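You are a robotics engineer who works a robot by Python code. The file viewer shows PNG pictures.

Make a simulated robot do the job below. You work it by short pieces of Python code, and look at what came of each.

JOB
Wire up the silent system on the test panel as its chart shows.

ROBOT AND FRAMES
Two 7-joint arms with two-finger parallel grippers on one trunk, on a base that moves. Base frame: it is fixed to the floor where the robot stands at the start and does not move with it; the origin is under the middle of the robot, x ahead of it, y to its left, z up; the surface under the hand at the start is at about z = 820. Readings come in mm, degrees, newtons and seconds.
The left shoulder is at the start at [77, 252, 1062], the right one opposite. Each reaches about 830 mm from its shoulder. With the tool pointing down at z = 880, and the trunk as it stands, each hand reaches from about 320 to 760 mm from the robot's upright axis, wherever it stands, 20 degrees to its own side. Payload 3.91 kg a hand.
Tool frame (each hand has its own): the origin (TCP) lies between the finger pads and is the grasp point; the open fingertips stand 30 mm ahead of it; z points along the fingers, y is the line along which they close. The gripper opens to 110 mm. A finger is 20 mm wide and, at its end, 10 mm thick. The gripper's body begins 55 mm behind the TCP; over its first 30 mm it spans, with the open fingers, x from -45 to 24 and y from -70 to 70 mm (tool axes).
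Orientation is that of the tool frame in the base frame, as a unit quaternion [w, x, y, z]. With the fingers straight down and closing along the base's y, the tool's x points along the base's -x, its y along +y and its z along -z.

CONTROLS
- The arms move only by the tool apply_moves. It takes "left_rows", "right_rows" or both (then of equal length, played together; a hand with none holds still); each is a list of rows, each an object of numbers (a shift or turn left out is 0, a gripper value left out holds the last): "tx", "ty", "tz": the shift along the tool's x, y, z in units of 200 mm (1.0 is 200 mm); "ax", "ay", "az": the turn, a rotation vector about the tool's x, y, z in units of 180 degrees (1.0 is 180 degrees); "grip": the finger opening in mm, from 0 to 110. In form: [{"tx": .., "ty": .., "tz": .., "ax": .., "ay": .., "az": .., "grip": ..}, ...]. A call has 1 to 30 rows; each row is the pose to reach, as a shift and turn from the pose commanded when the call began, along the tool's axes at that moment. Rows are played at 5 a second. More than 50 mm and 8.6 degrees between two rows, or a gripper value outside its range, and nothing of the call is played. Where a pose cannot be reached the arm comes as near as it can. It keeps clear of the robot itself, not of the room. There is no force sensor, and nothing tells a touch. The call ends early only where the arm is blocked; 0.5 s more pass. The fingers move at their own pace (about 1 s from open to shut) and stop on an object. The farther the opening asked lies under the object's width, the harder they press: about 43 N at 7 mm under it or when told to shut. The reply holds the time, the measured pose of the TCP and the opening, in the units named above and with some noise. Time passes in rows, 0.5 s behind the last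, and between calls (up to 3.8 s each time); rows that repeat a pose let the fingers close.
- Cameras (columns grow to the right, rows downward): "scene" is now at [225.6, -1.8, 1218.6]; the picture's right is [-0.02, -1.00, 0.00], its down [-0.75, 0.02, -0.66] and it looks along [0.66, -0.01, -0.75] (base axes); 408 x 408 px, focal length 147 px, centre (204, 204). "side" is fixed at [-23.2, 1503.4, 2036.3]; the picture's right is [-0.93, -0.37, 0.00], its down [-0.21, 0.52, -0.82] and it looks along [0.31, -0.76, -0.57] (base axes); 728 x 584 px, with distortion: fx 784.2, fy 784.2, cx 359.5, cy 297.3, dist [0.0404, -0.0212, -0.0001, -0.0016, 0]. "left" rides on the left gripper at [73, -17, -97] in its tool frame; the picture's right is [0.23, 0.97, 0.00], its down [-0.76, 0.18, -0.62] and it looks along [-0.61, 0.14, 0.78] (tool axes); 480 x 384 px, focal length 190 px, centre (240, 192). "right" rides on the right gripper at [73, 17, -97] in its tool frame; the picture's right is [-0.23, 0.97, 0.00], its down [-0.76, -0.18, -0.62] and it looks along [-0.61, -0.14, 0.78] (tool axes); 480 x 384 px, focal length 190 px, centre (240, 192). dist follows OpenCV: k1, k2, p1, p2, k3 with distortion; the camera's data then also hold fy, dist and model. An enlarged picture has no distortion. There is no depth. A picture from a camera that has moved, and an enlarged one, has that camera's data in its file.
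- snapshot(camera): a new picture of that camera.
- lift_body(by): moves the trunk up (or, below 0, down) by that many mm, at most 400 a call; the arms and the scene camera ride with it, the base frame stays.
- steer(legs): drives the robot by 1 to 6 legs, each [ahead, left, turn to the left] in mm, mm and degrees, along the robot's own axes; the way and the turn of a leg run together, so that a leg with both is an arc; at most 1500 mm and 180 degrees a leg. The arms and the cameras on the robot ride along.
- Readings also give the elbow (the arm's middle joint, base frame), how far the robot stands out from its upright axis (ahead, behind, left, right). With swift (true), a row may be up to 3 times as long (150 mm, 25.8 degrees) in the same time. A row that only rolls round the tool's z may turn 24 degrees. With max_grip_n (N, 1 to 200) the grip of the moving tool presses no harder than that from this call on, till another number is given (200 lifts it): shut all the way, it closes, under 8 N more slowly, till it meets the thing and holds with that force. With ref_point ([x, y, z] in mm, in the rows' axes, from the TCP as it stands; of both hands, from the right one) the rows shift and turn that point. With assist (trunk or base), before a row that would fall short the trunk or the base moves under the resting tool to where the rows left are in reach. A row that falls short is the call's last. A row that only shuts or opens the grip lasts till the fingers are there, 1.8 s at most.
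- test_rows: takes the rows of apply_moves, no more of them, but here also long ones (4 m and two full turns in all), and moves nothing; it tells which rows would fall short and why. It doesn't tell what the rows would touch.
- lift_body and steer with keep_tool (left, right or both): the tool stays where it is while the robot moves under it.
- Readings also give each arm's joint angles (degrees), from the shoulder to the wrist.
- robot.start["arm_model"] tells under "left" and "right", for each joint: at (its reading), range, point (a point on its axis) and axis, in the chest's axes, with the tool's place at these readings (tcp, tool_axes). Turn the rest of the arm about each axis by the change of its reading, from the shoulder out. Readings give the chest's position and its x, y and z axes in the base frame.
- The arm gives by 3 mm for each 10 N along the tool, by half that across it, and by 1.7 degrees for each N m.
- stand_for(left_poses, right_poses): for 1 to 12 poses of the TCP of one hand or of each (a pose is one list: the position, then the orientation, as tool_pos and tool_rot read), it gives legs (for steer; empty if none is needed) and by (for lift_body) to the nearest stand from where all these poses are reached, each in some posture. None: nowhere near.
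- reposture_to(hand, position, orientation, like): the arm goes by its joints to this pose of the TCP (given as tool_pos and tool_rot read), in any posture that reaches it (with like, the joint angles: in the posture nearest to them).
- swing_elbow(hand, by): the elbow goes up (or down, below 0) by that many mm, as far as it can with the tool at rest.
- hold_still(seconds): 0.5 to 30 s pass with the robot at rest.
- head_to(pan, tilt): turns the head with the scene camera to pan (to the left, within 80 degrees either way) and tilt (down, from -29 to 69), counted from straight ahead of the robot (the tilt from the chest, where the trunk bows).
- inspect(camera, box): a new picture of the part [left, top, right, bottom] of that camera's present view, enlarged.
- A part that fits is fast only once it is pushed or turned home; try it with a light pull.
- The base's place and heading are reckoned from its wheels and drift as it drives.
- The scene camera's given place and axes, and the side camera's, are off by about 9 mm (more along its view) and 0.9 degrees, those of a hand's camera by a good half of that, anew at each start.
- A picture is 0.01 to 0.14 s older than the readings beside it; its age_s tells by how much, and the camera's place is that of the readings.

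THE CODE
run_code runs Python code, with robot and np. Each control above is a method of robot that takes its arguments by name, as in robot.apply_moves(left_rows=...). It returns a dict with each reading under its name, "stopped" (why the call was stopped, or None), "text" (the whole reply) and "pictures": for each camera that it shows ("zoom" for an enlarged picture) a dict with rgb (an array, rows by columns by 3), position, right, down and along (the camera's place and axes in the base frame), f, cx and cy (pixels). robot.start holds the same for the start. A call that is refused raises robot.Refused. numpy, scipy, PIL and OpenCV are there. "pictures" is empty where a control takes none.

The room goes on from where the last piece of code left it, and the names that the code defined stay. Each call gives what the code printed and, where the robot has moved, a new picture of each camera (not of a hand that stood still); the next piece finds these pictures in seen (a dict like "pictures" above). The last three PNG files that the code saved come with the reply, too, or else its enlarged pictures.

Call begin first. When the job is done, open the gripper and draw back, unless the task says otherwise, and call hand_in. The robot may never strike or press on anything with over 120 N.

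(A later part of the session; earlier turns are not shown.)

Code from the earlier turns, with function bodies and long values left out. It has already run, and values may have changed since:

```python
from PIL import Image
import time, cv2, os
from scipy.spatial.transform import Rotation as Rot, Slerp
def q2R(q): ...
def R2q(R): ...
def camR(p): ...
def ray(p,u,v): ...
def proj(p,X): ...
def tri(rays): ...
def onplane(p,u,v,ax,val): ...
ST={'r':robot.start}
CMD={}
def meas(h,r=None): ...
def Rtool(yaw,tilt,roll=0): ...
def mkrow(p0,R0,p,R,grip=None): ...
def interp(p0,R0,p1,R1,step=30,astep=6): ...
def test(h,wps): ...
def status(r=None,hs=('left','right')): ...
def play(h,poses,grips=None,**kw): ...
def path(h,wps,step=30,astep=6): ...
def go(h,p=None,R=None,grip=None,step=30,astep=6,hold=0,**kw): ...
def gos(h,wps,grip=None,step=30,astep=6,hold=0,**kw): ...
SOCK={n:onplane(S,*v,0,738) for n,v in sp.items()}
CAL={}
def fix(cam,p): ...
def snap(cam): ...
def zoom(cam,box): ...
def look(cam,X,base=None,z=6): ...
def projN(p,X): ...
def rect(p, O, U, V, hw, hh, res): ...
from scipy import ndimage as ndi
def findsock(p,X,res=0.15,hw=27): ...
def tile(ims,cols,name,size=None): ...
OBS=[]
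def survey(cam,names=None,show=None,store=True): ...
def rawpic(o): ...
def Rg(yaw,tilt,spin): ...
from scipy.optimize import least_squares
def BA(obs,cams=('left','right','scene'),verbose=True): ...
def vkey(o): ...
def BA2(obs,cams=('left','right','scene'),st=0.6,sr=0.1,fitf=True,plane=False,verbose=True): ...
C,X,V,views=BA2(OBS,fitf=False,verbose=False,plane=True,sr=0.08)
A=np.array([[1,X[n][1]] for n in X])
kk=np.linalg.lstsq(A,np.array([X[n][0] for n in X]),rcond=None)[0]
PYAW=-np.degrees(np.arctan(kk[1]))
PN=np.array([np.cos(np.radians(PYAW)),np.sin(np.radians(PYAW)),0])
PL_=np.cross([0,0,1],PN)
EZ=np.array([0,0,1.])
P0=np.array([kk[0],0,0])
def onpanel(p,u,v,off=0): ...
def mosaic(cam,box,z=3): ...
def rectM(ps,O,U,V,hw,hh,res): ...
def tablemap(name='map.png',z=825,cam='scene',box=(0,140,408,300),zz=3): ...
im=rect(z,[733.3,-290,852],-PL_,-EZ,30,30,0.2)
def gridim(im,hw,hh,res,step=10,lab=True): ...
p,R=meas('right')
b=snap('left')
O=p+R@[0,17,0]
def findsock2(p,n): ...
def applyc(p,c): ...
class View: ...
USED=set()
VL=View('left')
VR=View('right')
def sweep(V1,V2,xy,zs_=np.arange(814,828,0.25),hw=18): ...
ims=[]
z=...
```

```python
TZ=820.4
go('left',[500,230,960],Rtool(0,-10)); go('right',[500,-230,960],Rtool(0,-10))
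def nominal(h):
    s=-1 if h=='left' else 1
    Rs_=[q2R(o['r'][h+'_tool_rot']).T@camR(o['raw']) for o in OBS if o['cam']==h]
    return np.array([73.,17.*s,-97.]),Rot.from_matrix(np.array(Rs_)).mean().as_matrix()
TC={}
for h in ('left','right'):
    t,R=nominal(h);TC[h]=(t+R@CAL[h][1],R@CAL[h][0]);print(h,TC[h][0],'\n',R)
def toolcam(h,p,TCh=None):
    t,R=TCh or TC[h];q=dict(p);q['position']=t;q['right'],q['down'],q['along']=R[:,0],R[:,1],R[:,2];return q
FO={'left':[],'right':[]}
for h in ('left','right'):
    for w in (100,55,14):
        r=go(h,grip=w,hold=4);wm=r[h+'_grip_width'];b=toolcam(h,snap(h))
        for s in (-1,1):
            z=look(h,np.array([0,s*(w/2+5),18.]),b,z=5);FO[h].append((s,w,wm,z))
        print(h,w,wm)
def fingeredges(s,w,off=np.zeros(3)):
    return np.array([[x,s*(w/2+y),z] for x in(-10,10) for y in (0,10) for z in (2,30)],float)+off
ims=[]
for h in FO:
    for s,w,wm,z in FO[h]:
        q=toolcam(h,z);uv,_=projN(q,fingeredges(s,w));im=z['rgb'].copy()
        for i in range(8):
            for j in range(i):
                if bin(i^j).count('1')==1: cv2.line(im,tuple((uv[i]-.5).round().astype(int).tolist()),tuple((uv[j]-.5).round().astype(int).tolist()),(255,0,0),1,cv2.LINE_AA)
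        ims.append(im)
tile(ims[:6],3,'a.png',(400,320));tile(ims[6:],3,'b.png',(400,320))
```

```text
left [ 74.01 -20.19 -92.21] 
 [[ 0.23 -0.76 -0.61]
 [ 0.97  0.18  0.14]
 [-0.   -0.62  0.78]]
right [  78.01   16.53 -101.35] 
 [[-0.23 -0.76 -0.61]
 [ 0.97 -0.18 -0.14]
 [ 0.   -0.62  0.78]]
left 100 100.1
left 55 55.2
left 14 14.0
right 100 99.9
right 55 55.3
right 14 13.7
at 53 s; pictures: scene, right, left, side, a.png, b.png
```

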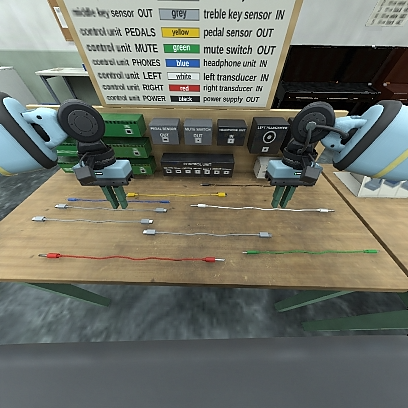

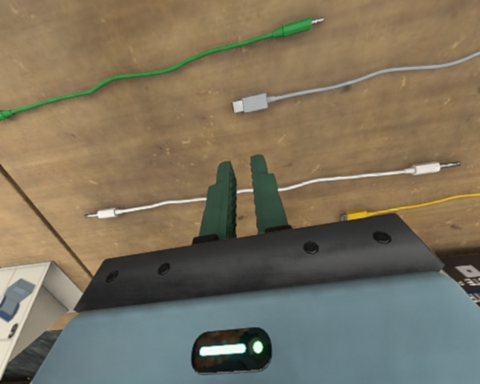

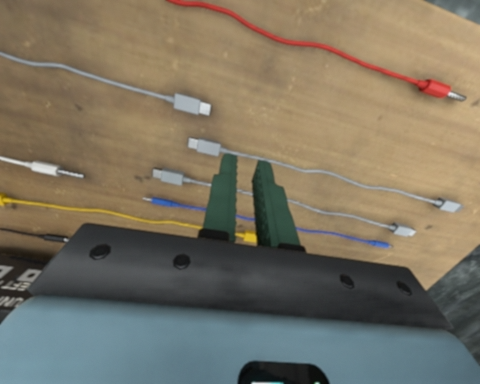

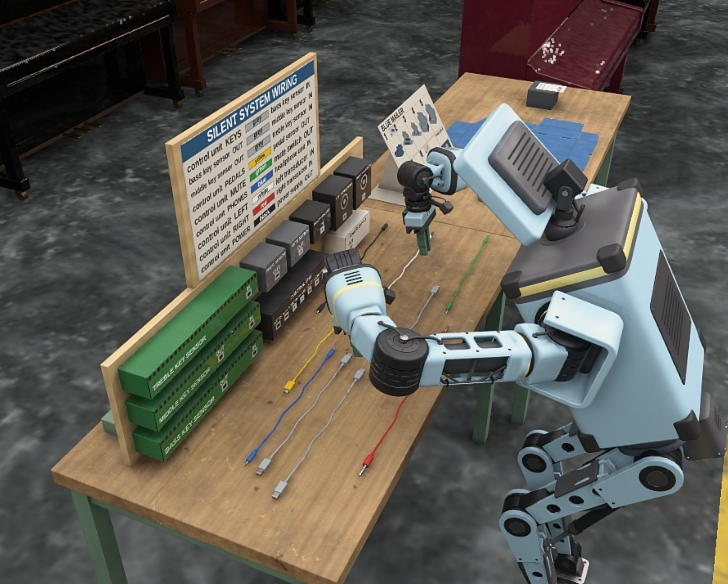

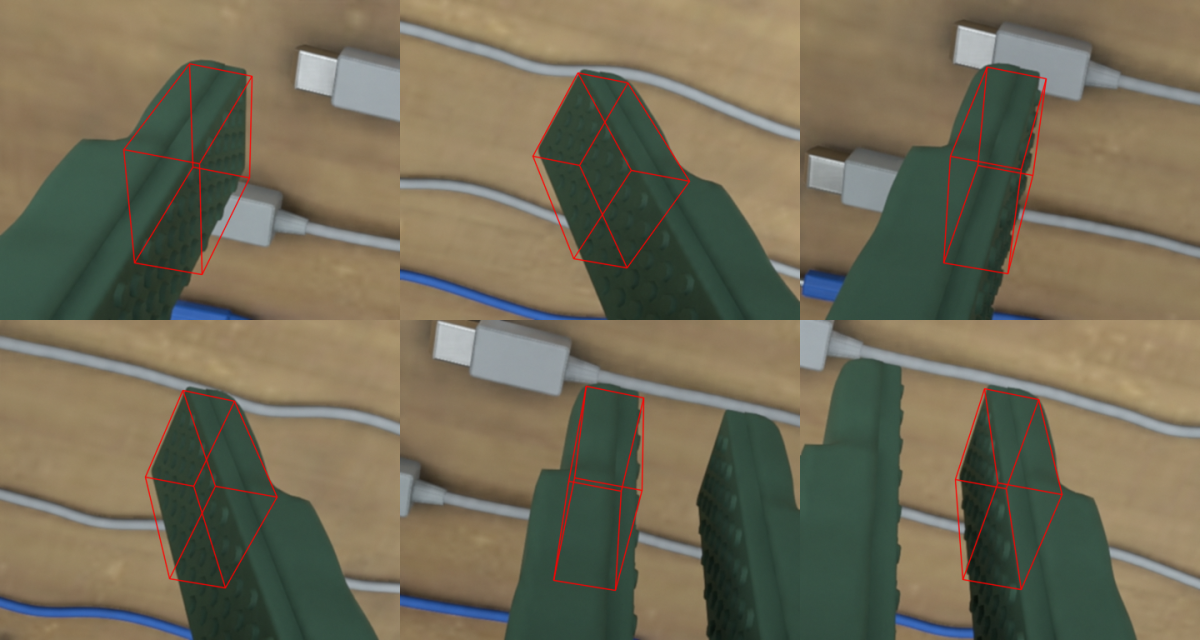

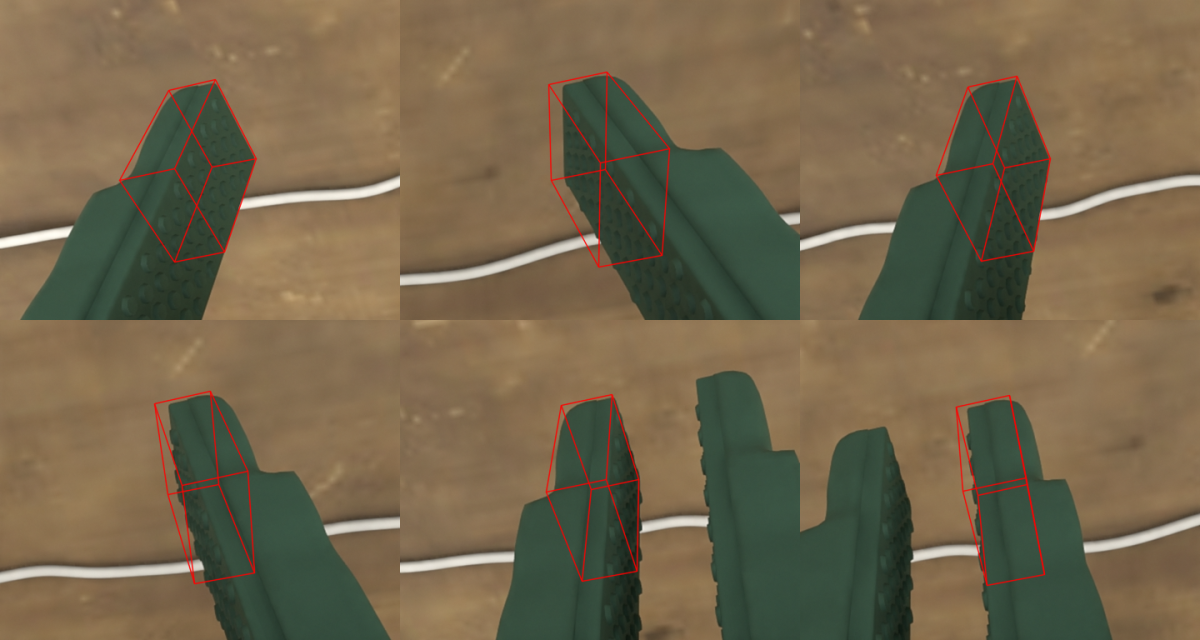

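```python
TC['left']=(TC['left'][0]+[0,0.4,0],TC['left'][1]);TC['right']=(TC['right'][0]+[0,-1.0,0.2],TC['right'][1])
PLUG={'grey':dict(L=28,W=16,H=12,hexa=False,tl=12,tw=11.4,th=7.6),'yellow':dict(L=28,W=16,H=9,hexa=False,tl=9,tw=11.8,th=4.5),
 'white':dict(L=29,W=15,H=13,hexa=True,tl=27,tw=6.35,th=6.35),'blue':dict(L=28,W=10,H=8.7,hexa=True,tl=14,tw=3.5,th=3.5),'black':dict(L=28,W=12,H=10.4,hexa=True,tl=9,tw=5.5,th=5.5)}
PLUG['red']=PLUG['white'];PLUG['green']=PLUG['blue']
def Rplug(yaw,pitch=0,roll=0): return Rot.from_euler('ZYX',[yaw,-pitch,roll],degrees=True).as_matrix()
def plugwire(kind):
    m=PLUG[kind];E=[]
    def prism(sec,a,b,long=1):
        n=len(sec)
        for i in range(n):
            (y,z),(y2,z2)=sec[i],sec[(i+1)%n]
            if i%long==0: E.append([[a,y,z],[b,y,z]])
            E.append([[a,y,z],[a,y2,z2]]);E.append([[b,y,z],[b,y2,z2]])
    box=lambda w,h:[(w/2,h/2),(-w/2,h/2),(-w/2,-h/2),(w/2,-h/2)]
    poly=lambda r,n:[(r*np.cos(2*np.pi*i/n),r*np.sin(2*np.pi*i/n)) for i in range(n)]
    if m['hexa']: prism(poly(m['W']/2,6),-m['L'],0);prism(poly(m['tw']/2,12),0,m['tl'],3)
    else: prism(box(m['W'],m['H']),-m['L'],0);prism(box(m['tw'],m['th']),0,m['tl'])
    return np.array(E,float)
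def ortho(p,O,U,V,hw,hh,res,wires=(),grid=5,label=''):
    O,U,V=[np.array(a,float) for a in (O,U,V)];im=rect(p,O,U,V,hw,hh,res).copy();N=np.cross(U,V);o=np.array(p['position'],float)
    g=im.astype(np.float32);s=min(2.5,215/max(np.percentile(g,98),1));im=np.clip(g*s,0,255).astype(np.uint8)
    def to(X):
        d=X-o;Y=o+d*((O-o)@N)/(d@N);return (int(round((((Y-O)@U+hw)/res-.5)*16)),int(round((((Y-O)@V+hh)/res-.5)*16)))
    ov=im.copy()
    for W_,col in wires:
        for a,b in W_: cv2.line(ov,to(a),to(b),col,1,cv2.LINE_AA,4)
    im=cv2.addWeighted(im,0.35,ov,0.65,0)
    if grid:
        for a in np.arange(-(hw//grid)*grid,hw+.1,grid):
            for b in np.arange(-(hh//grid)*grid,hh+.1,grid):
                c=(int((a+hw)/res),int((b+hh)/res))
                if a==0 and b==0: cv2.drawMarker(im,c,(255,0,255),cv2.MARKER_CROSS,11,1)
                else: cv2.circle(im,c,1,(0,255,255),-1)
    cv2.putText(im,label,(3,14),0,0.45,(255,255,0),1);return im
def truetool(h,V):
    t,R=TC[h];Rt=camR(V.b)@R.T;return V.b['position']-Rt@t,Rt
def graspose(F,yaw,tilt=35,back=22,clr=0.7):
    R=Rtool(yaw,tilt);d=Rplug(yaw)[:,0];apex=np.array([F[0],F[1],TZ+clr])-d*back
    return apex-R@[10,0,30],R
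G={}
def showplug(h,V,kind,F,yaw,name='a.png',extra=()):
    F=np.array([F[0],F[1],TZ+PLUG[kind]['H']/2]);Rp=Rplug(yaw);d,l=Rp[:,0],Rp[:,1];ims=[]
    for v in (V,)+tuple(extra):
        z=v.look(F-d*6,75)
        ims.append(ortho(z,F,d,-l,45,22,0.15,[(F+plugwire(kind)@Rp.T,(255,0,0))],label=f'{v.cam}: right=fwd, up=left'))
    tile(ims,1,name)
def hover(h,kind,F,yaw,tilt=35,up=60,via=None):
    p,R=graspose(F,yaw,tilt);d=Rplug(yaw)[:,0];p0=CMD[h][0];tgt=p+[0,0,up]+d*10
    wps=(via or [])+[(np.array([tgt[0],tgt[1],max(tgt[2],min(p0[2],980))]),R),(tgt,R)]
    t=test(h,wps+[(p,R)])['text']
    if t!='every row is in reach': print(t);raise RuntimeError('reach')
    gos(h,wps,grip=PLUG[kind]['W']+16,hold=1)
    V=View(h);G[h]=dict(kind=kind,F=np.array(F[:2],float),yaw=yaw,tilt=tilt,V=V)
    pt,Rt=truetool(h,V);print('true-cmd',pt-CMD[h][0],np.degrees(Rot.from_matrix(Rt@CMD[h][1].T).as_rotvec()))
    showplug(h,V,kind,F,yaw);status(hs=[h])
PARK={'right':(np.array([470,-430,1060.]),Rtool(0,25)),'left':(np.array([470,430,1060.]),Rtool(0,25))}
go('right',*PARK['right'])
hover('left','blue',(610,126),-93)
```

```text
left loc ['KEYS', 'PEDALS', 'MUTE', 'PHONES', 'LEFT'] dR [-0.07  0.03 -0.04] dt [-1.04 -0.73 -0.23] max res 0.02
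true-cmd [-1.2  -0.19 -0.72] [-0.14 -0.12 -0.19]
left pos [610.8 147.  909.2] err [-0.3   0.01 -2.21] rot err [-0.16 -0.18 -0.  ] grip 26.0 q [111, 36, -78, 75, 110, -74, -58] elb [356, 425, 1049]
t 59.6 base [2.5, -2.4, -0.0] chest [55.3, 0.1, 1098.6] stopped None
at 60 s; pictures: scene, right, left, side, a.png
```

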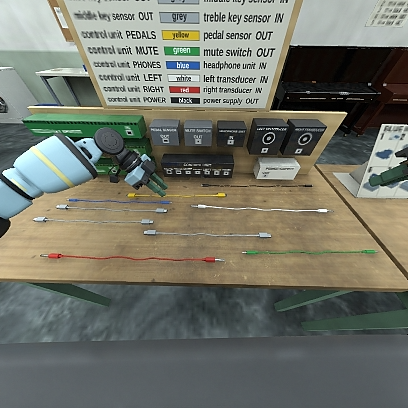

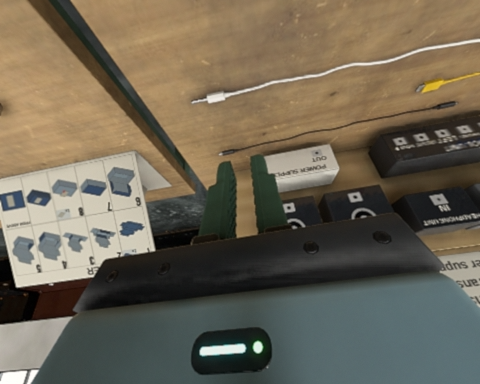

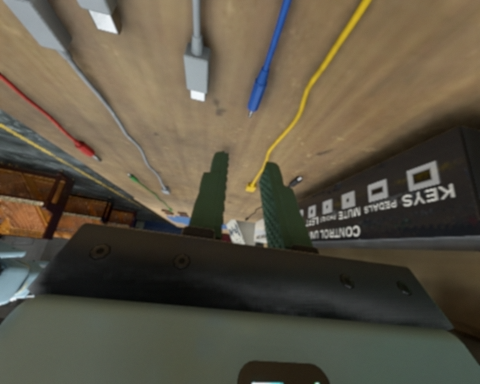

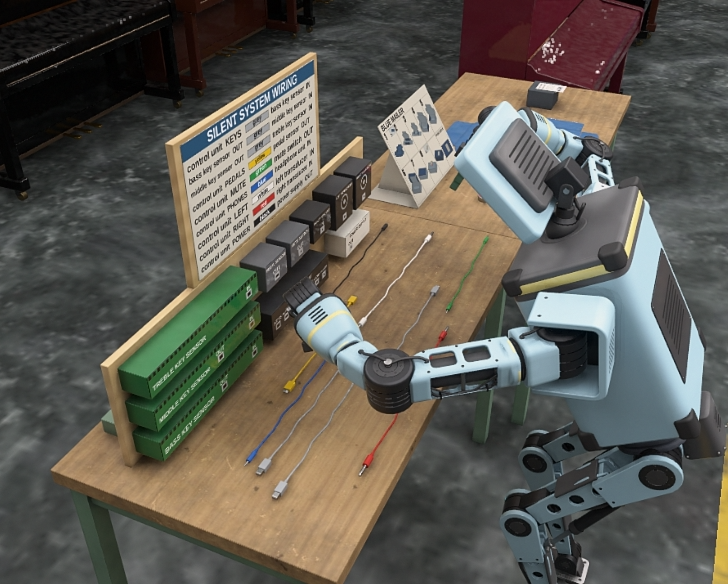

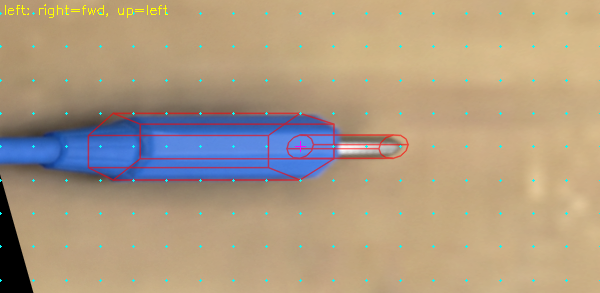

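```python
def grab(h,df=0,dl=0,dyaw=0,back=22,clr=0.8,lift=40,close=True):
    g=G[h];Rp=Rplug(g['yaw']);F=g['F']+df*Rp[:2,0]+dl*Rp[:2,1];yaw=g['yaw']+dyaw
    g['F'],g['yaw']=F,yaw
    pt,Rt=truetool(h,g['V']);off=pt-CMD[h][0]
    p,R=graspose(F,yaw,g['tilt'],back,clr)
    go(h,p-off+[0,0,7],R,step=15,hold=1)
    V=View(h,maxn=4);pt,Rt=truetool(h,V);off2=pt-CMD[h][0]
    off=off2 if V.used else (off+off2)/2
    print('off',off)
    go(h,p-off,R,step=4,hold=1)
    V=View(h,maxn=4);pt,Rt=truetool(h,V);print('apex height',(pt+Rt@[10,0,30])[2]-TZ,'err',pt-p)
    Fw=np.array([F[0],F[1],TZ+PLUG[g['kind']]['H']/2])
    g['Fin']=Rt.T@(Fw-pt);g['Fin'][1]=0;g['Rin']=R.T@Rplug(yaw)
    if close:
        r=go(h,grip=0,hold=5);print('grip',r[h+'_grip_width'])
        if lift: r=go(h,CMD[h][0]+[0,0,lift],step=10,hold=1);print('grip',r[h+'_grip_width'])
def inhand(h,name='a.png',save=True):
    g=G[h];b=toolcam(h,snap(h));z=toolcam(h,look(h,g['Fin']-g['Rin'][:,0]*8,b,z=4.5))
    im=ortho(z,g['Fin'],g['Rin'][:,0],-g['Rin'][:,1],45,20,0.15,[(g['Fin']+plugwire(g['kind'])@g['Rin'].T,(255,0,0))],label=h+' in hand')
    if save: Image.fromarray(im).save(name)
    return im
grab('left',0.3,-0.3,0)
inhand('left');print(G['left']['Fin'])
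```

```text
left loc ['KEYS', 'PEDALS', 'MUTE', 'PHONES'] dR [-0.08  0.04 -0.01] dt [-0.53 -0.64 -0.82] max res 0.06
off [-0.41  0.41  0.11]
left no sockets seen
apex height 1.2426570709927773 err [-0.08  0.09  0.43]
grip 8.1
grip 8.1
[-9.82  0.   40.13]
at 64 s; pictures: scene, left, side, a.png
```

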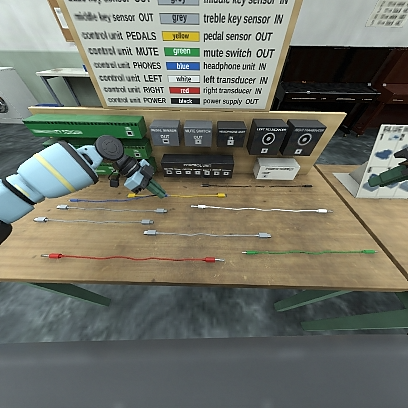

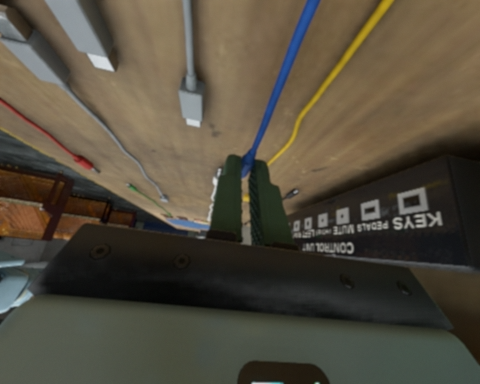

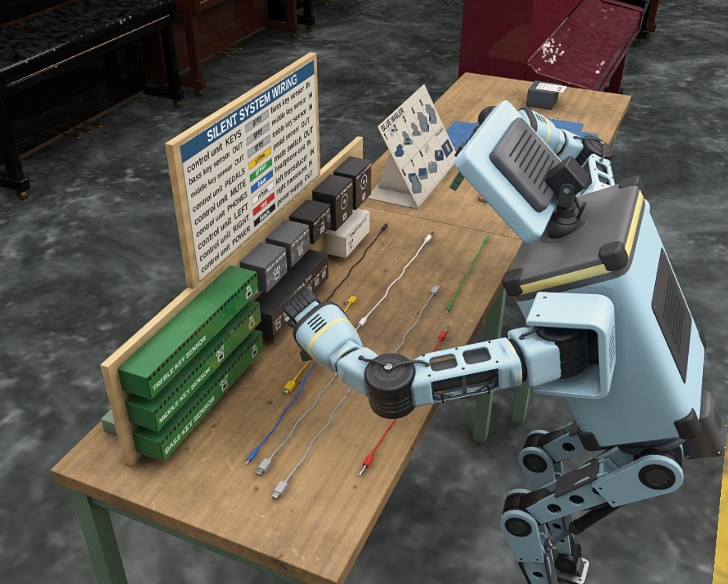

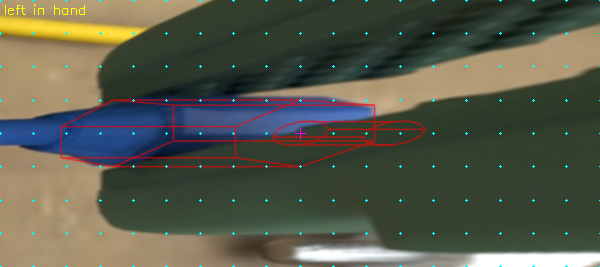

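```python
h='left';p,R=CMD[h]
wps=[([590,60,p[2]],Rtool(-105,35)),([525,-20,p[2]],Rtool(-105,35)),([505,-120,p[2]],Rtool(-95,35)),([505,-300,p[2]],Rtool(-90,35))]
print(test(h,wps)['text'])
go('right',[400,-520,1080],Rtool(0,15))
gos(h,wps,step=20);status()
```

```text
left hand would fall short: row 4 (row 4: the arm would meet the robot's body; short by 38.0 mm and 1.0 degrees; no clear posture reaches the last pose from here; it does with the base 0.0 mm ahead and -100.0 to the left; it does with the tool turned by [-21.0, -17.0, 12.0] degrees about the base axes; with assist the robot looks for a place from which the rows are in reach)
left pos [ 506.6 -260.6  890.8] err [ 1.6 39.4 -0.6] rot err [ 0.03 -0.29 -1.18] grip 8.1 q [112, -16, -86, 55, 93, -58, -24] elb [380, 128, 1049]
right pos [ 400.2 -520.1 1079. ] err [ 0.2 -0.1 -1. ] rot err [-0.26 -0.06  0.2 ] grip 13.7 q [134, 91, -72, 108, -85, 106, -162] elb [93, -587, 1105]
t 71.0 base [2.5, -2.4, -0.0] chest [55.8, 0.7, 1099.2] stopped None
at 71 s; pictures: scene, right, left, side
```

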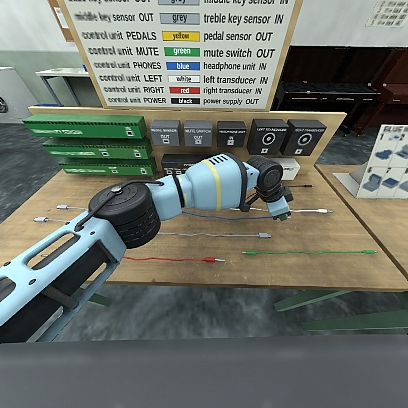

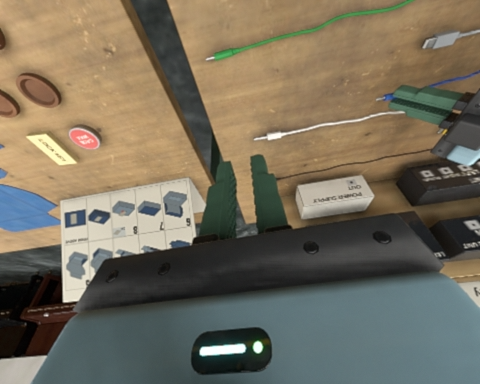

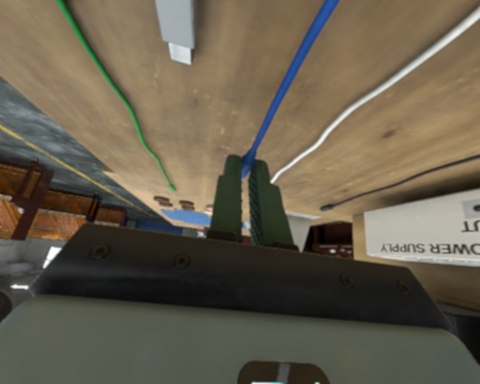

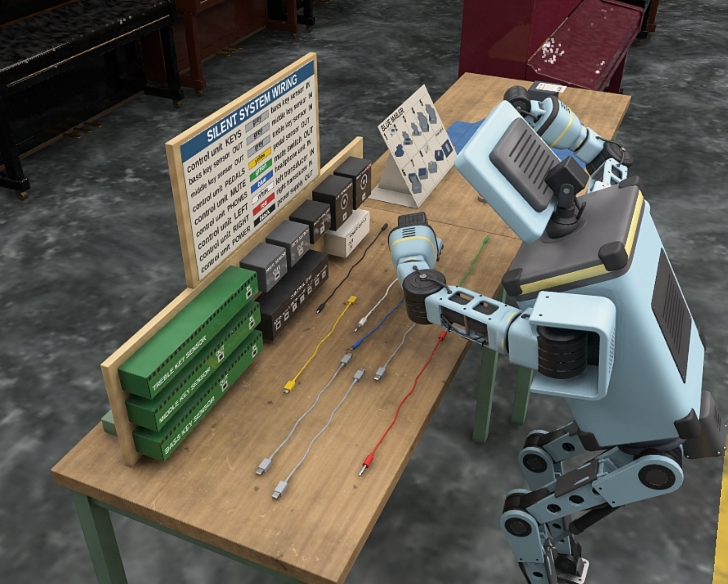

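```python
print(ST['r']['text'][:700])
pm,Rm=meas('left')
r=robot.apply_moves(left_rows=[dict(tx=0.0,ty=0.0,tz=-0.05)]*2);ST['r']=r
print(r['text'][:300]);print(meas('left')[0]-pm, Rm@[0,0,-10])
```

```text
time_s: 71.0
left_tool_pos: [506.6, -260.6, 890.8]
left_tool_rot: [0.212, 0.682, 0.667, -0.213]
left_grip_width: 8.1
left_joint angles: [112.3, -16.4, -85.8, 55.4, 92.8, -58.1, -23.5]
left_elbow: [380.4, 127.9, 1048.9]
left hand out of reach, approached as far as the arm can: row 25 (row 25: the arm would meet the robot's body; short by 19.0 mm and 1.0 degrees)
right_tool_pos: [400.2, -520.1, 1079.0]
right_tool_rot: [0.131, -0.002, 0.991, -0.002]
right_grip_width: 13.7
right_joint angles: [134.4, 90.7, -72.4, 108.4, -84.7, 105.7, -161.7]
right_elbow: [93.2, -587.0, 1104.9]
left joints allow a turn about the tool's z of: [140.0, -50.0]
trunk travel left (down, up): [-353.0, 162.0]
robot x, y,
time_s: 71.7
left_tool_pos: [505.4, -254.7, 898.7]
left_tool_rot: [0.209, 0.681, 0.668, -0.216]
left_grip_width: 8.1
left_joint angles: [112.9, -15.1, -85.1, 57.2, 93.2, -59.0, -22.7]
left_elbow: [383.0, 137.6, 1051.5]
right_tool_pos: [400.0, -520.5, 1078.8]
right_tool_rot: [0.131, -0.001, 0.991, -0
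[-1.2  5.9  7.9] [0.08 5.73 8.19]
at 72 s; pictures: scene, left, side
```

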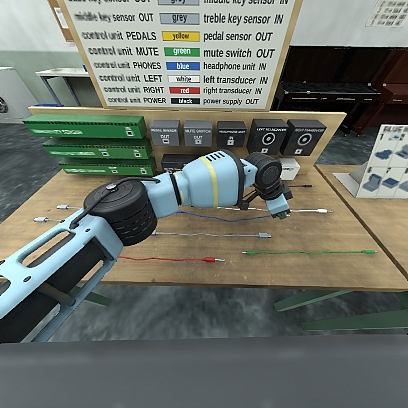

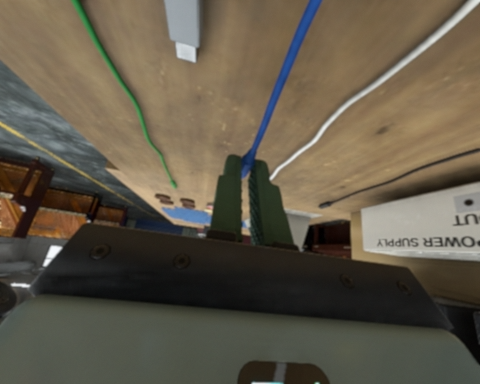

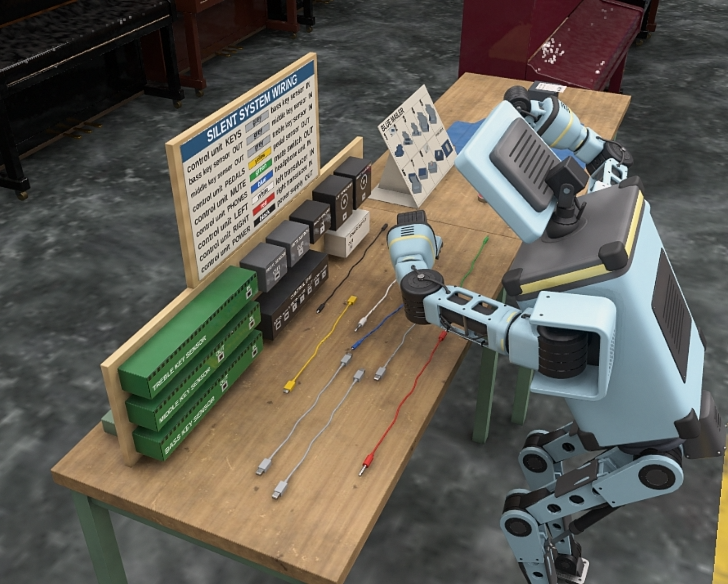

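```python
CMD['left']=((meas('left')[0]+pm+Rm@[0,0,-10])/2,Rot.from_matrix(np.array([Rm,meas('left')[1]])).mean().as_matrix())
def play(h,poses,grips=None,check=True,**kw):
    r=None
    for i in range(0,len(poses),30):
        ch=poses[i:i+30]; p0,R0=CMD[h]
        rows=[mkrow(p0,R0,p,R,None if grips is None else grips[i+k]) for k,(p,R) in enumerate(ch)]
        if check:
            t=robot.test_rows(**{h+'_rows':rows})['text']
            if 'fall short' in t: print(t);raise RuntimeError('reach')
        r=robot.apply_moves(**{h+'_rows':rows},**kw); ST['r']=r
        if r['stopped'] or 'out of reach' in r['text'] or 'short by' in r['text']:
            print('STOPPED',r['stopped'],[l for l in r['text'].split('\n') if 'row' in l]); CMD[h]=meas(h); raise RuntimeError('stopped')
        CMD[h]=(ch[-1][0].copy(),ch[-1][1].copy())
    return r
h='left'
go(h,[507,-245,875],Rtool(-90,35),step=12);go(h,[507,-245,853],step=6,hold=1);go(h,grip=26,hold=2)
go(h,[507,-235,930],step=20)
go(h,[520,100,1000],Rtool(-45,35));go(h,*PARK['left']);go('right',*PARK['right'])
tablemap();status()
print(test('left',[([600,300,960],Rtool(0,35)),graspose((650,304),88)])['text'])
```

```text
left pos [ 468.4  431.1 1060.1] err [-1.6  1.1  0.1] rot err [-0.27  0.29  0.17] grip 25.8 q [130, 82, -73, 116, 89, -92, 34] elb [147, 576, 1108]
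right pos [ 469.9 -431.  1059.1] err [-0.1 -1.  -0.9] rot err [-0.31  0.29 -0.19] grip 13.7 q [129, 82, -73, 116, -92, 92, -146] elb [147, -578, 1109]
t 83.3 base [2.5, -2.4, -0.0] chest [54.9, 0.6, 1098.2] stopped None
every row is in reach
at 83 s; pictures: scene, right, left, side, map.png
```

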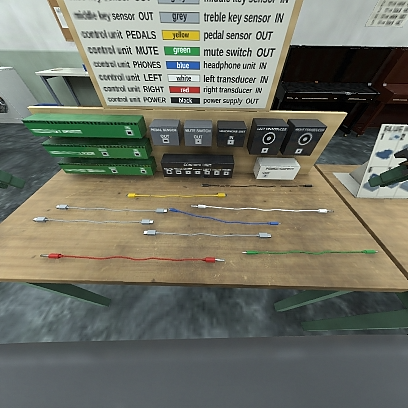

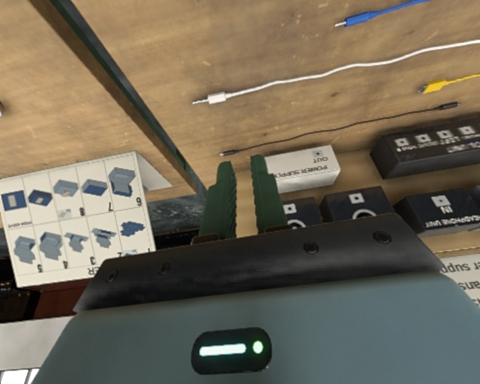

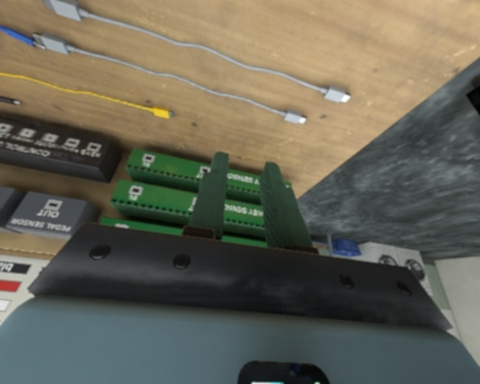

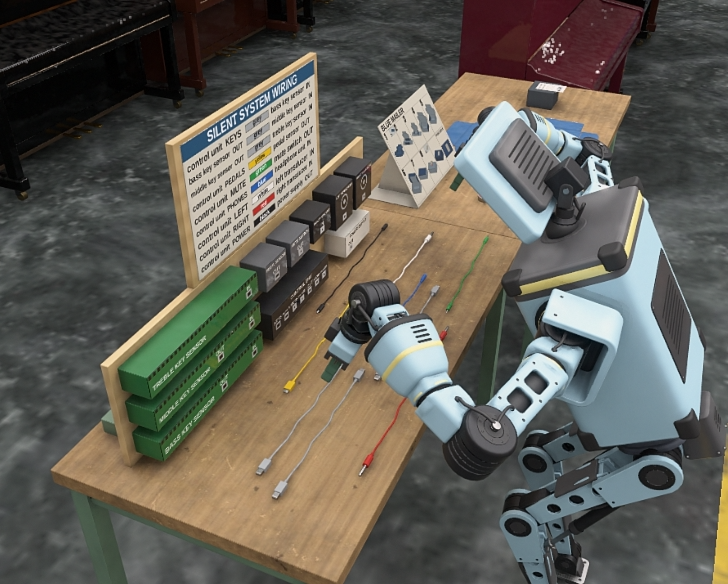

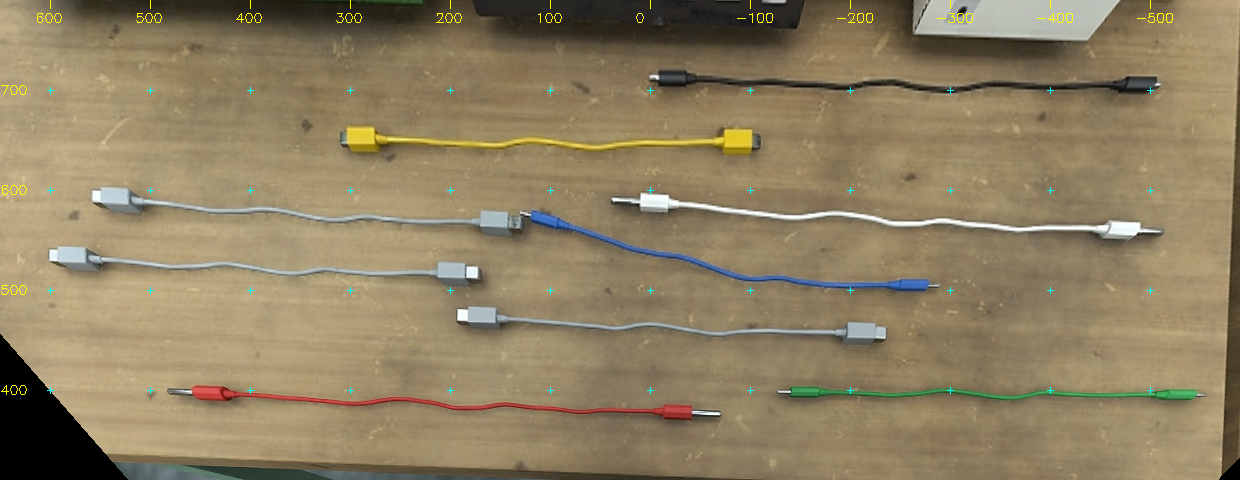

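```python
hover('left','yellow',(651,301),89,via=[([600,300,980],Rtool(30,35))])
```

```text
left loc ['bIN'] dR [0.02 0.03 0.06] dt [-1.66  1.59 -0.09] max res 0.02
true-cmd [-2.41  0.93  1.23] [-0.21  0.14  0.12]
left pos [647.9 280.4 910.1] err [-2.73  0.41 -1.31] rot err [-0.1   0.07  0.26] grip 32.1 q [117, 22, -86, 62, 57, -112, 124] elb [394, 344, 1063]
t 87.7 base [2.5, -2.4, -0.0] chest [56.4, 0.2, 1096.0] stopped None
at 88 s; pictures: scene, left, side, a.png
```

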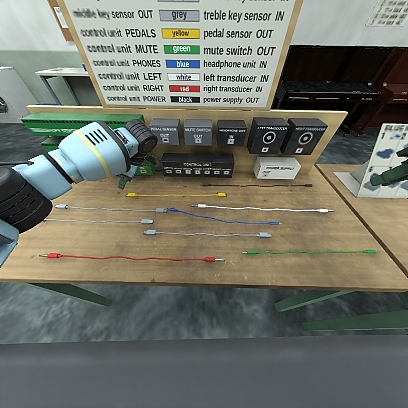

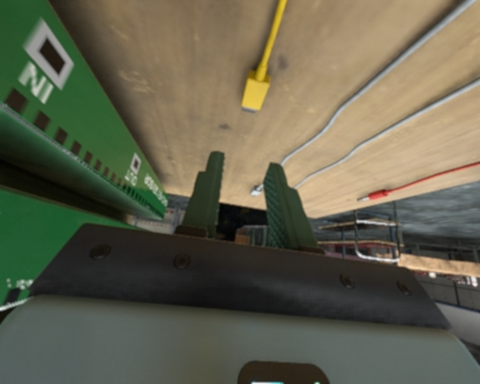

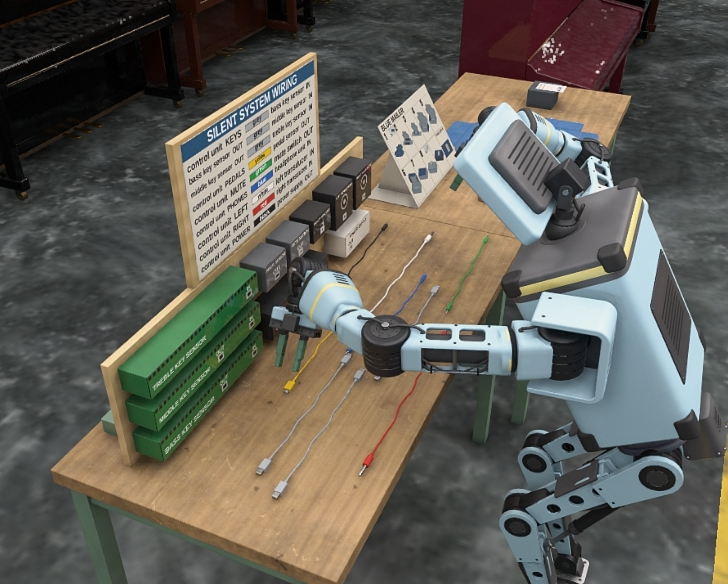

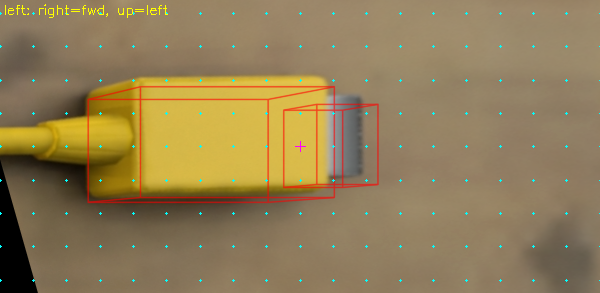

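```python
PLUG['yellow'].update(H=8,tl=8)
go('right',[470,-380,1100],Rtool(0,35))
p,R=CMD['right']
r=robot.reposture_to(hand='right',position=p.tolist(),orientation=R2q(R),like=[132,72,-78,116,85,-88,42]);ST['r']=r;print(r['stopped']);status()
```

```text
None
left pos [648.  280.4 910.4] err [-2.63  0.41 -1.01] rot err [-0.26  0.12  0.1 ] grip 32.1 q [117, 22, -86, 62, 57, -112, 124] elb [396, 345, 1067]
right pos [ 469.1 -380.8 1100.5] err [-0.9 -0.8  0.5] rot err [0.33 0.09 0.1 ] grip 13.7 q [129, 78, -66, 123, 85, -91, 44] elb [167, -572, 1114]
t 94.7 base [2.5, -2.4, -0.0] chest [56.4, 0.0, 1096.0] stopped None
at 95 s; pictures: scene, right, side
```

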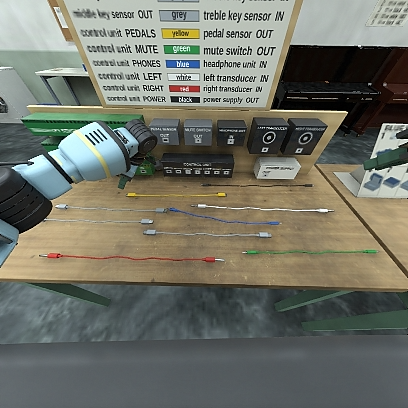

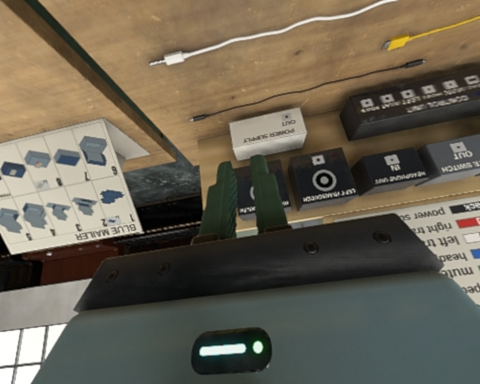

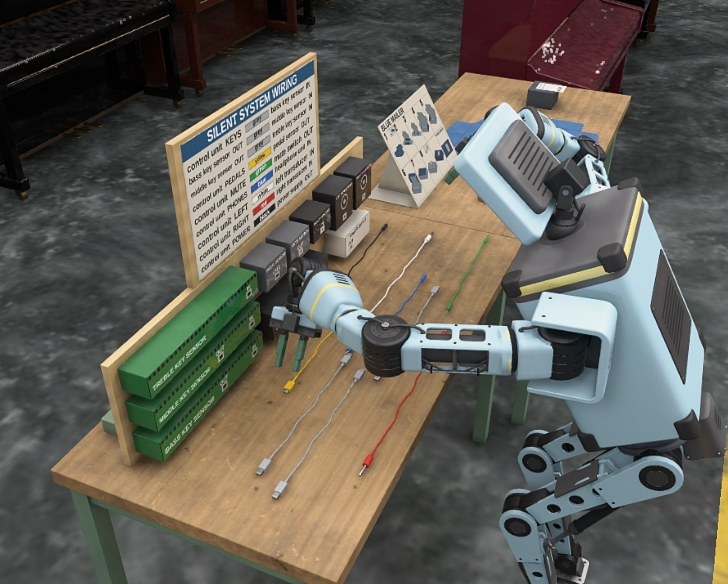

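```python
grab('left',-0.3,1.5,0,lift=45)
im0=inhand('left',save=False)
OTHER={'left':'right','right':'left'}
def insertpose(h,n,gap,dl=0,dz=0):
    # tool pose that puts the plug's tip 'gap' mm before the face of socket n
    g=G[h];R=Rplug(PYAW)@g['Rin'].T;F=SOCK[n]-PN*(gap+PLUG[g['kind']]['tl'])+PL_*dl+EZ*dz
    return F-R@g['Fin'],R
def obspose(ho,n,dist=175,back=105,up=55,yaw=68,tilt=48):
    s=-1 if ho=='right' else 1
    return SOCK[n]+PL_*s*dist-PN*back+EZ*up,Rtool(-s*yaw,tilt)
h='left';p,R=insertpose(h,'PEDALS',60,dz=10)
gos(h,[([640,220,p[2]],Rtool(50,35)),(p,R)],step=20,astep=5)
go(h,*insertpose(h,'PEDALS',20),step=12,hold=1)
po,Ro=obspose('right','PEDALS');print(po)
gos('right',[(po+[-60,-100,80],Rtool(40,40)),(po,Ro)],grip=110,hold=1)
status()
tile([im0,inhand('left',save=False)],1,'a.png')
```

```text
left loc ['bIN'] dR [ 0.04 -0.02  0.06] dt [-1.24  1.72  1.51] max res 0.02
off [-1.92  0.61  1.92]
left no sockets seen
apex height 1.0055993998036001 err [ 1.15 -0.72  0.25]
grip 15.7
grip 15.7
[636.79 -74.42 925.26]
left pos [687.2  98.9 897.9] err [-1.79  0.29  0.43] rot err [-0.22 -0.05 -0.03] grip 15.7 q [118, 22, -92, 81, 58, -69, 63] elb [393, 350, 1070]
right pos [636.8 -75.3 925. ] err [ 0.01 -0.88 -0.26] rot err [ 0.22  0.03 -0.01] grip 110.1 q [107, 34, -75, 85, 97, -52, -25] elb [361, -417, 1024]
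t 108.5 base [2.5, -2.4, -0.0] chest [56.1, -1.2, 1094.9] stopped None
at 109 s; pictures: scene, right, left, side, a.png
```

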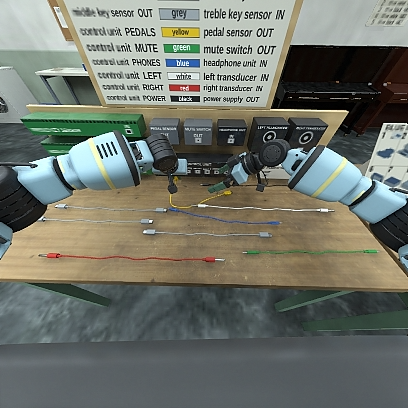

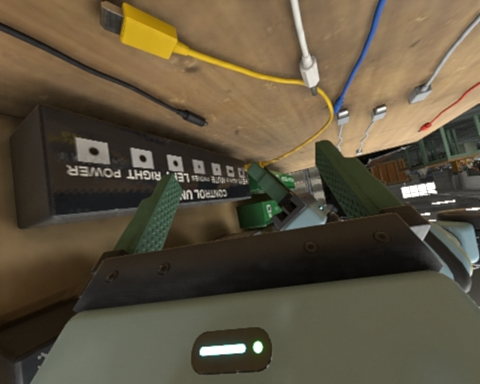

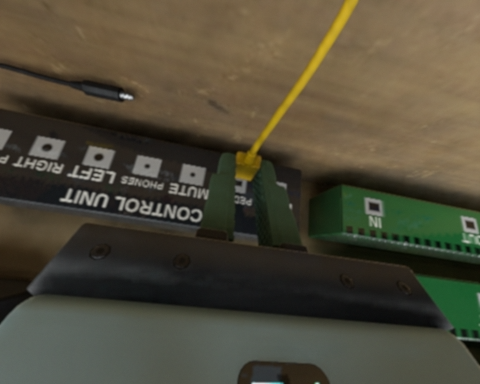

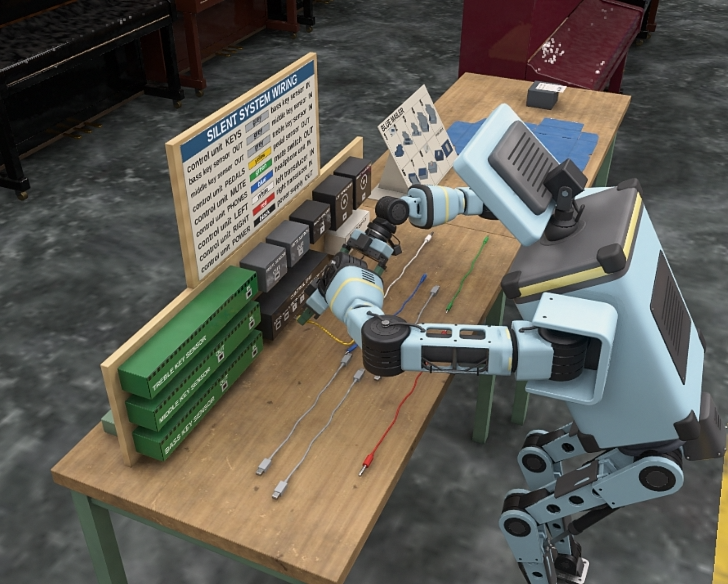

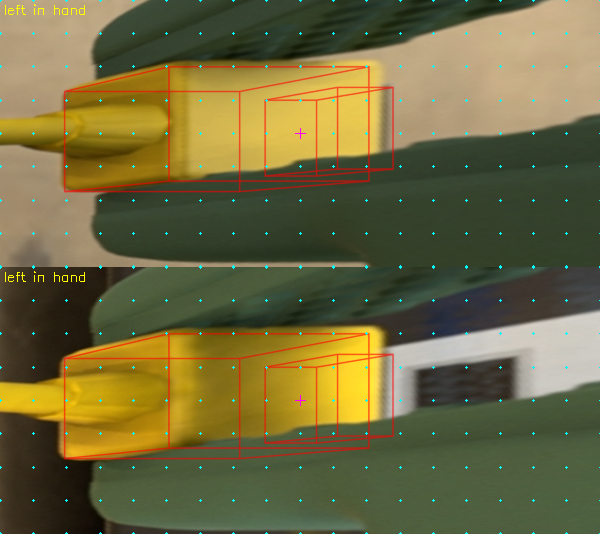

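```python
PLUG['yellow'].update(H=9,tl=7.5,W=16.6)
def plugworld(h,V):
    g=G[h];pt,Rt=truetool(h,V);return pt+Rt@g['Fin'],Rt@g['Rin']
def sockwire(n,kind):
    m=PLUG[kind];S=SOCK[n];E=[]
    pts=[(11,9),(-11,9),(-11,-9),(11,-9)]
    for i in range(4): E.append([S+PL_*pts[i][0]+EZ*pts[i][1],S+PL_*pts[i-1][0]+EZ*pts[i-1][1]])
    return np.array(E)
def view(h,n,name='a.png',obs=True,quiet=False,wire=True):
    g=G[h];g['n']=n;V=View(h,maxn=5,quiet=quiet);g['V']=V;F,Rp=plugworld(h,V);m=PLUG[g['kind']];S=SOCK[n]
    tip=F+Rp[:,0]*m['tl'];e=tip-S;Rr=Rplug(PYAW).T@Rp;ang=Rot.from_matrix(Rr).as_euler('ZYX',degrees=True)
    print(f'model: tip depth {e@PN:.2f} left {e@PL_:.2f} up {e[2]:.2f} | yaw {ang[0]:.2f} pitch(up) {-ang[1]:.2f} roll {ang[2]:.2f} | body gap {-(F-S)@PN:.2f}')
    W=F+plugwire(g['kind'])@Rp.T;ims=[];ws=([(W,(255,0,0))] if wire else [])+[(sockwire(n,g['kind']),(0,255,0))]
    O=S+PN*np.round(((F-S)@PN)/5)*5
    if obs:
        VO=View(OTHER[h],maxn=5,quiet=quiet);g['VO']=VO
        z=VO.look(F+Rp[:,0]*5,50);sgn=1 if h=='left' else -1
        Os=O+PL_*((F-S)@PL_)
        ims.append(ortho(z,Os,PN,-EZ,36,14,0.1,ws,label='side: right=in, up=up; row0 = socket height'))
        ims.append(ortho(z,Os,PN,-EZ,36,14,0.1,[],grid=0))
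    z=V.look(F,45);ims.append(ortho(z,O+EZ*(F[2]-S[2]),PN,-PL_,36,14,0.1,ws,label='own: up=left'))
    tile(ims,1,name)
view('left','PEDALS')
```

```text
left loc ['MUTE', 'PHONES', 'LEFT', 'RIGHT', 'bIN'] dR [-0.03 -0.01  0.  ] dt [-1.17  0.32  0.7 ] max res 0.02
model: tip depth -23.11 left 0.24 up 2.14 | yaw -0.14 pitch(up) -0.23 roll -0.27 | body gap 30.61
right loc ['POWER', 'RIGHT', 'LEFT', 'PHONES', 'MUTE'] dR [0.03 0.02 0.06] dt [-0.48  1.82 -0.35] max res 0.03
at 109 s; pictures: a.png
```

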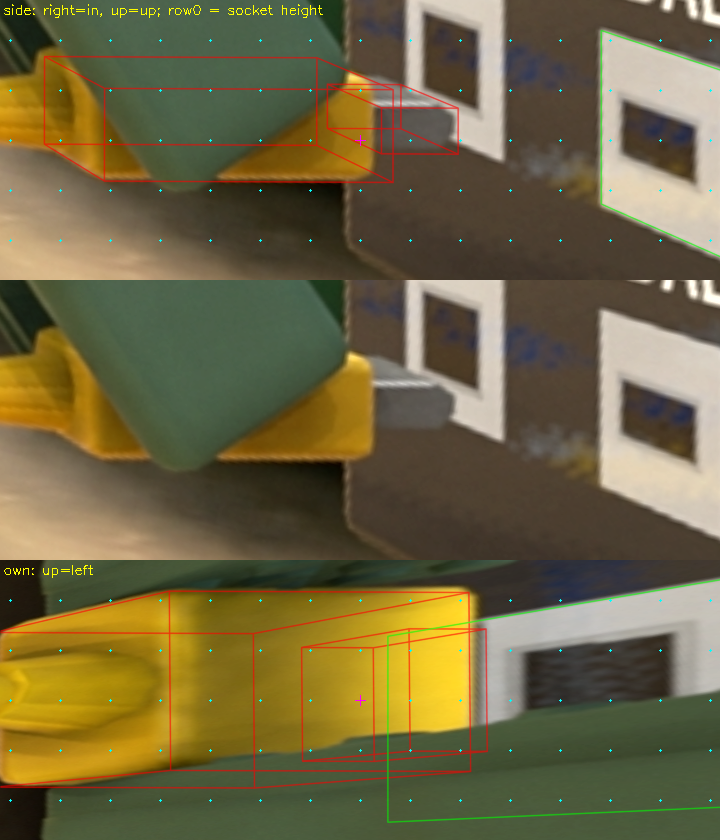

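```python
PLUG['yellow'].update(H=10.3,tl=8.7)
def adj(h,df=0,dl=0,dz=0,dpitch=0,dyaw=0,droll=0):
    g=G[h];g['Fin']=g['Fin']+g['Rin']@[df,dl,dz];g['Rin']=g['Rin']@Rplug(dyaw,dpitch,droll)
def errs(h,n,V):
    g=G[h];F,Rp=plugworld(h,V);tip=F+Rp[:,0]*PLUG[g['kind']]['tl'];e=tip-SOCK[n]
    ang=Rot.from_matrix(Rplug(PYAW).T@Rp).as_euler('ZYX',degrees=True)
    return np.array([e@PN,e@PL_,e[2]]),ang*[1,-1,1],tip,Rp
def servo(h,n,gap,iters=3,tol=0.15,step=6,rot=True):
    g=G[h]
    for it in range(iters+1):
        V=View(h,maxn=5,quiet=True);g['V']=V;e,ang,tip,Rp=errs(h,n,V)
        print('  servo',len(V.used),'tip',e,'ang',ang)
        if it==iters or (abs(e[0]+gap)<0.6 and np.abs(e[1:]).max()<tol and (not rot or np.abs(ang).max()<0.35)): break
        dR=Rplug(PYAW)@Rp.T if rot else np.eye(3);p,R=CMD[h];pt,Rt=truetool(h,V)
        go(h,p+(SOCK[n]-PN*gap-tip)+(dR-np.eye(3))@(pt-tip),dR@R,step=step,hold=2)
    return e
adj('left',-1.7,0,0.6)
servo('left','PEDALS',3)
view('left','PEDALS')
```

```text
servo 5 tip [-23.61   0.25   2.74] ang [-0.14 -0.23 -0.27]
  servo 5 tip [-2.79 -0.65 -0.6 ] ang [-0.02  0.08  0.27]
  servo 5 tip [-2.73  0.43  0.67] ang [ 0.42  0.19 -0.23]
  servo 5 tip [-3.63 -0.14 -0.34] ang [-0.22 -0.26 -0.11]
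left loc ['MUTE', 'PHONES', 'LEFT', 'RIGHT', 'bIN'] dR [0.01 0.   0.04] dt [-0.72 -0.13  0.23] max res 0.03
model: tip depth -3.63 left -0.14 up -0.34 | yaw -0.22 pitch(up) -0.26 roll -0.11 | body gap 12.33
right loc ['POWER', 'RIGHT', 'LEFT', 'PHONES', 'MUTE'] dR [0.03 0.01 0.08] dt [-0.58  1.95  0.03] max res 0.03
at 111 s; pictures: scene, left, side, a.png
```

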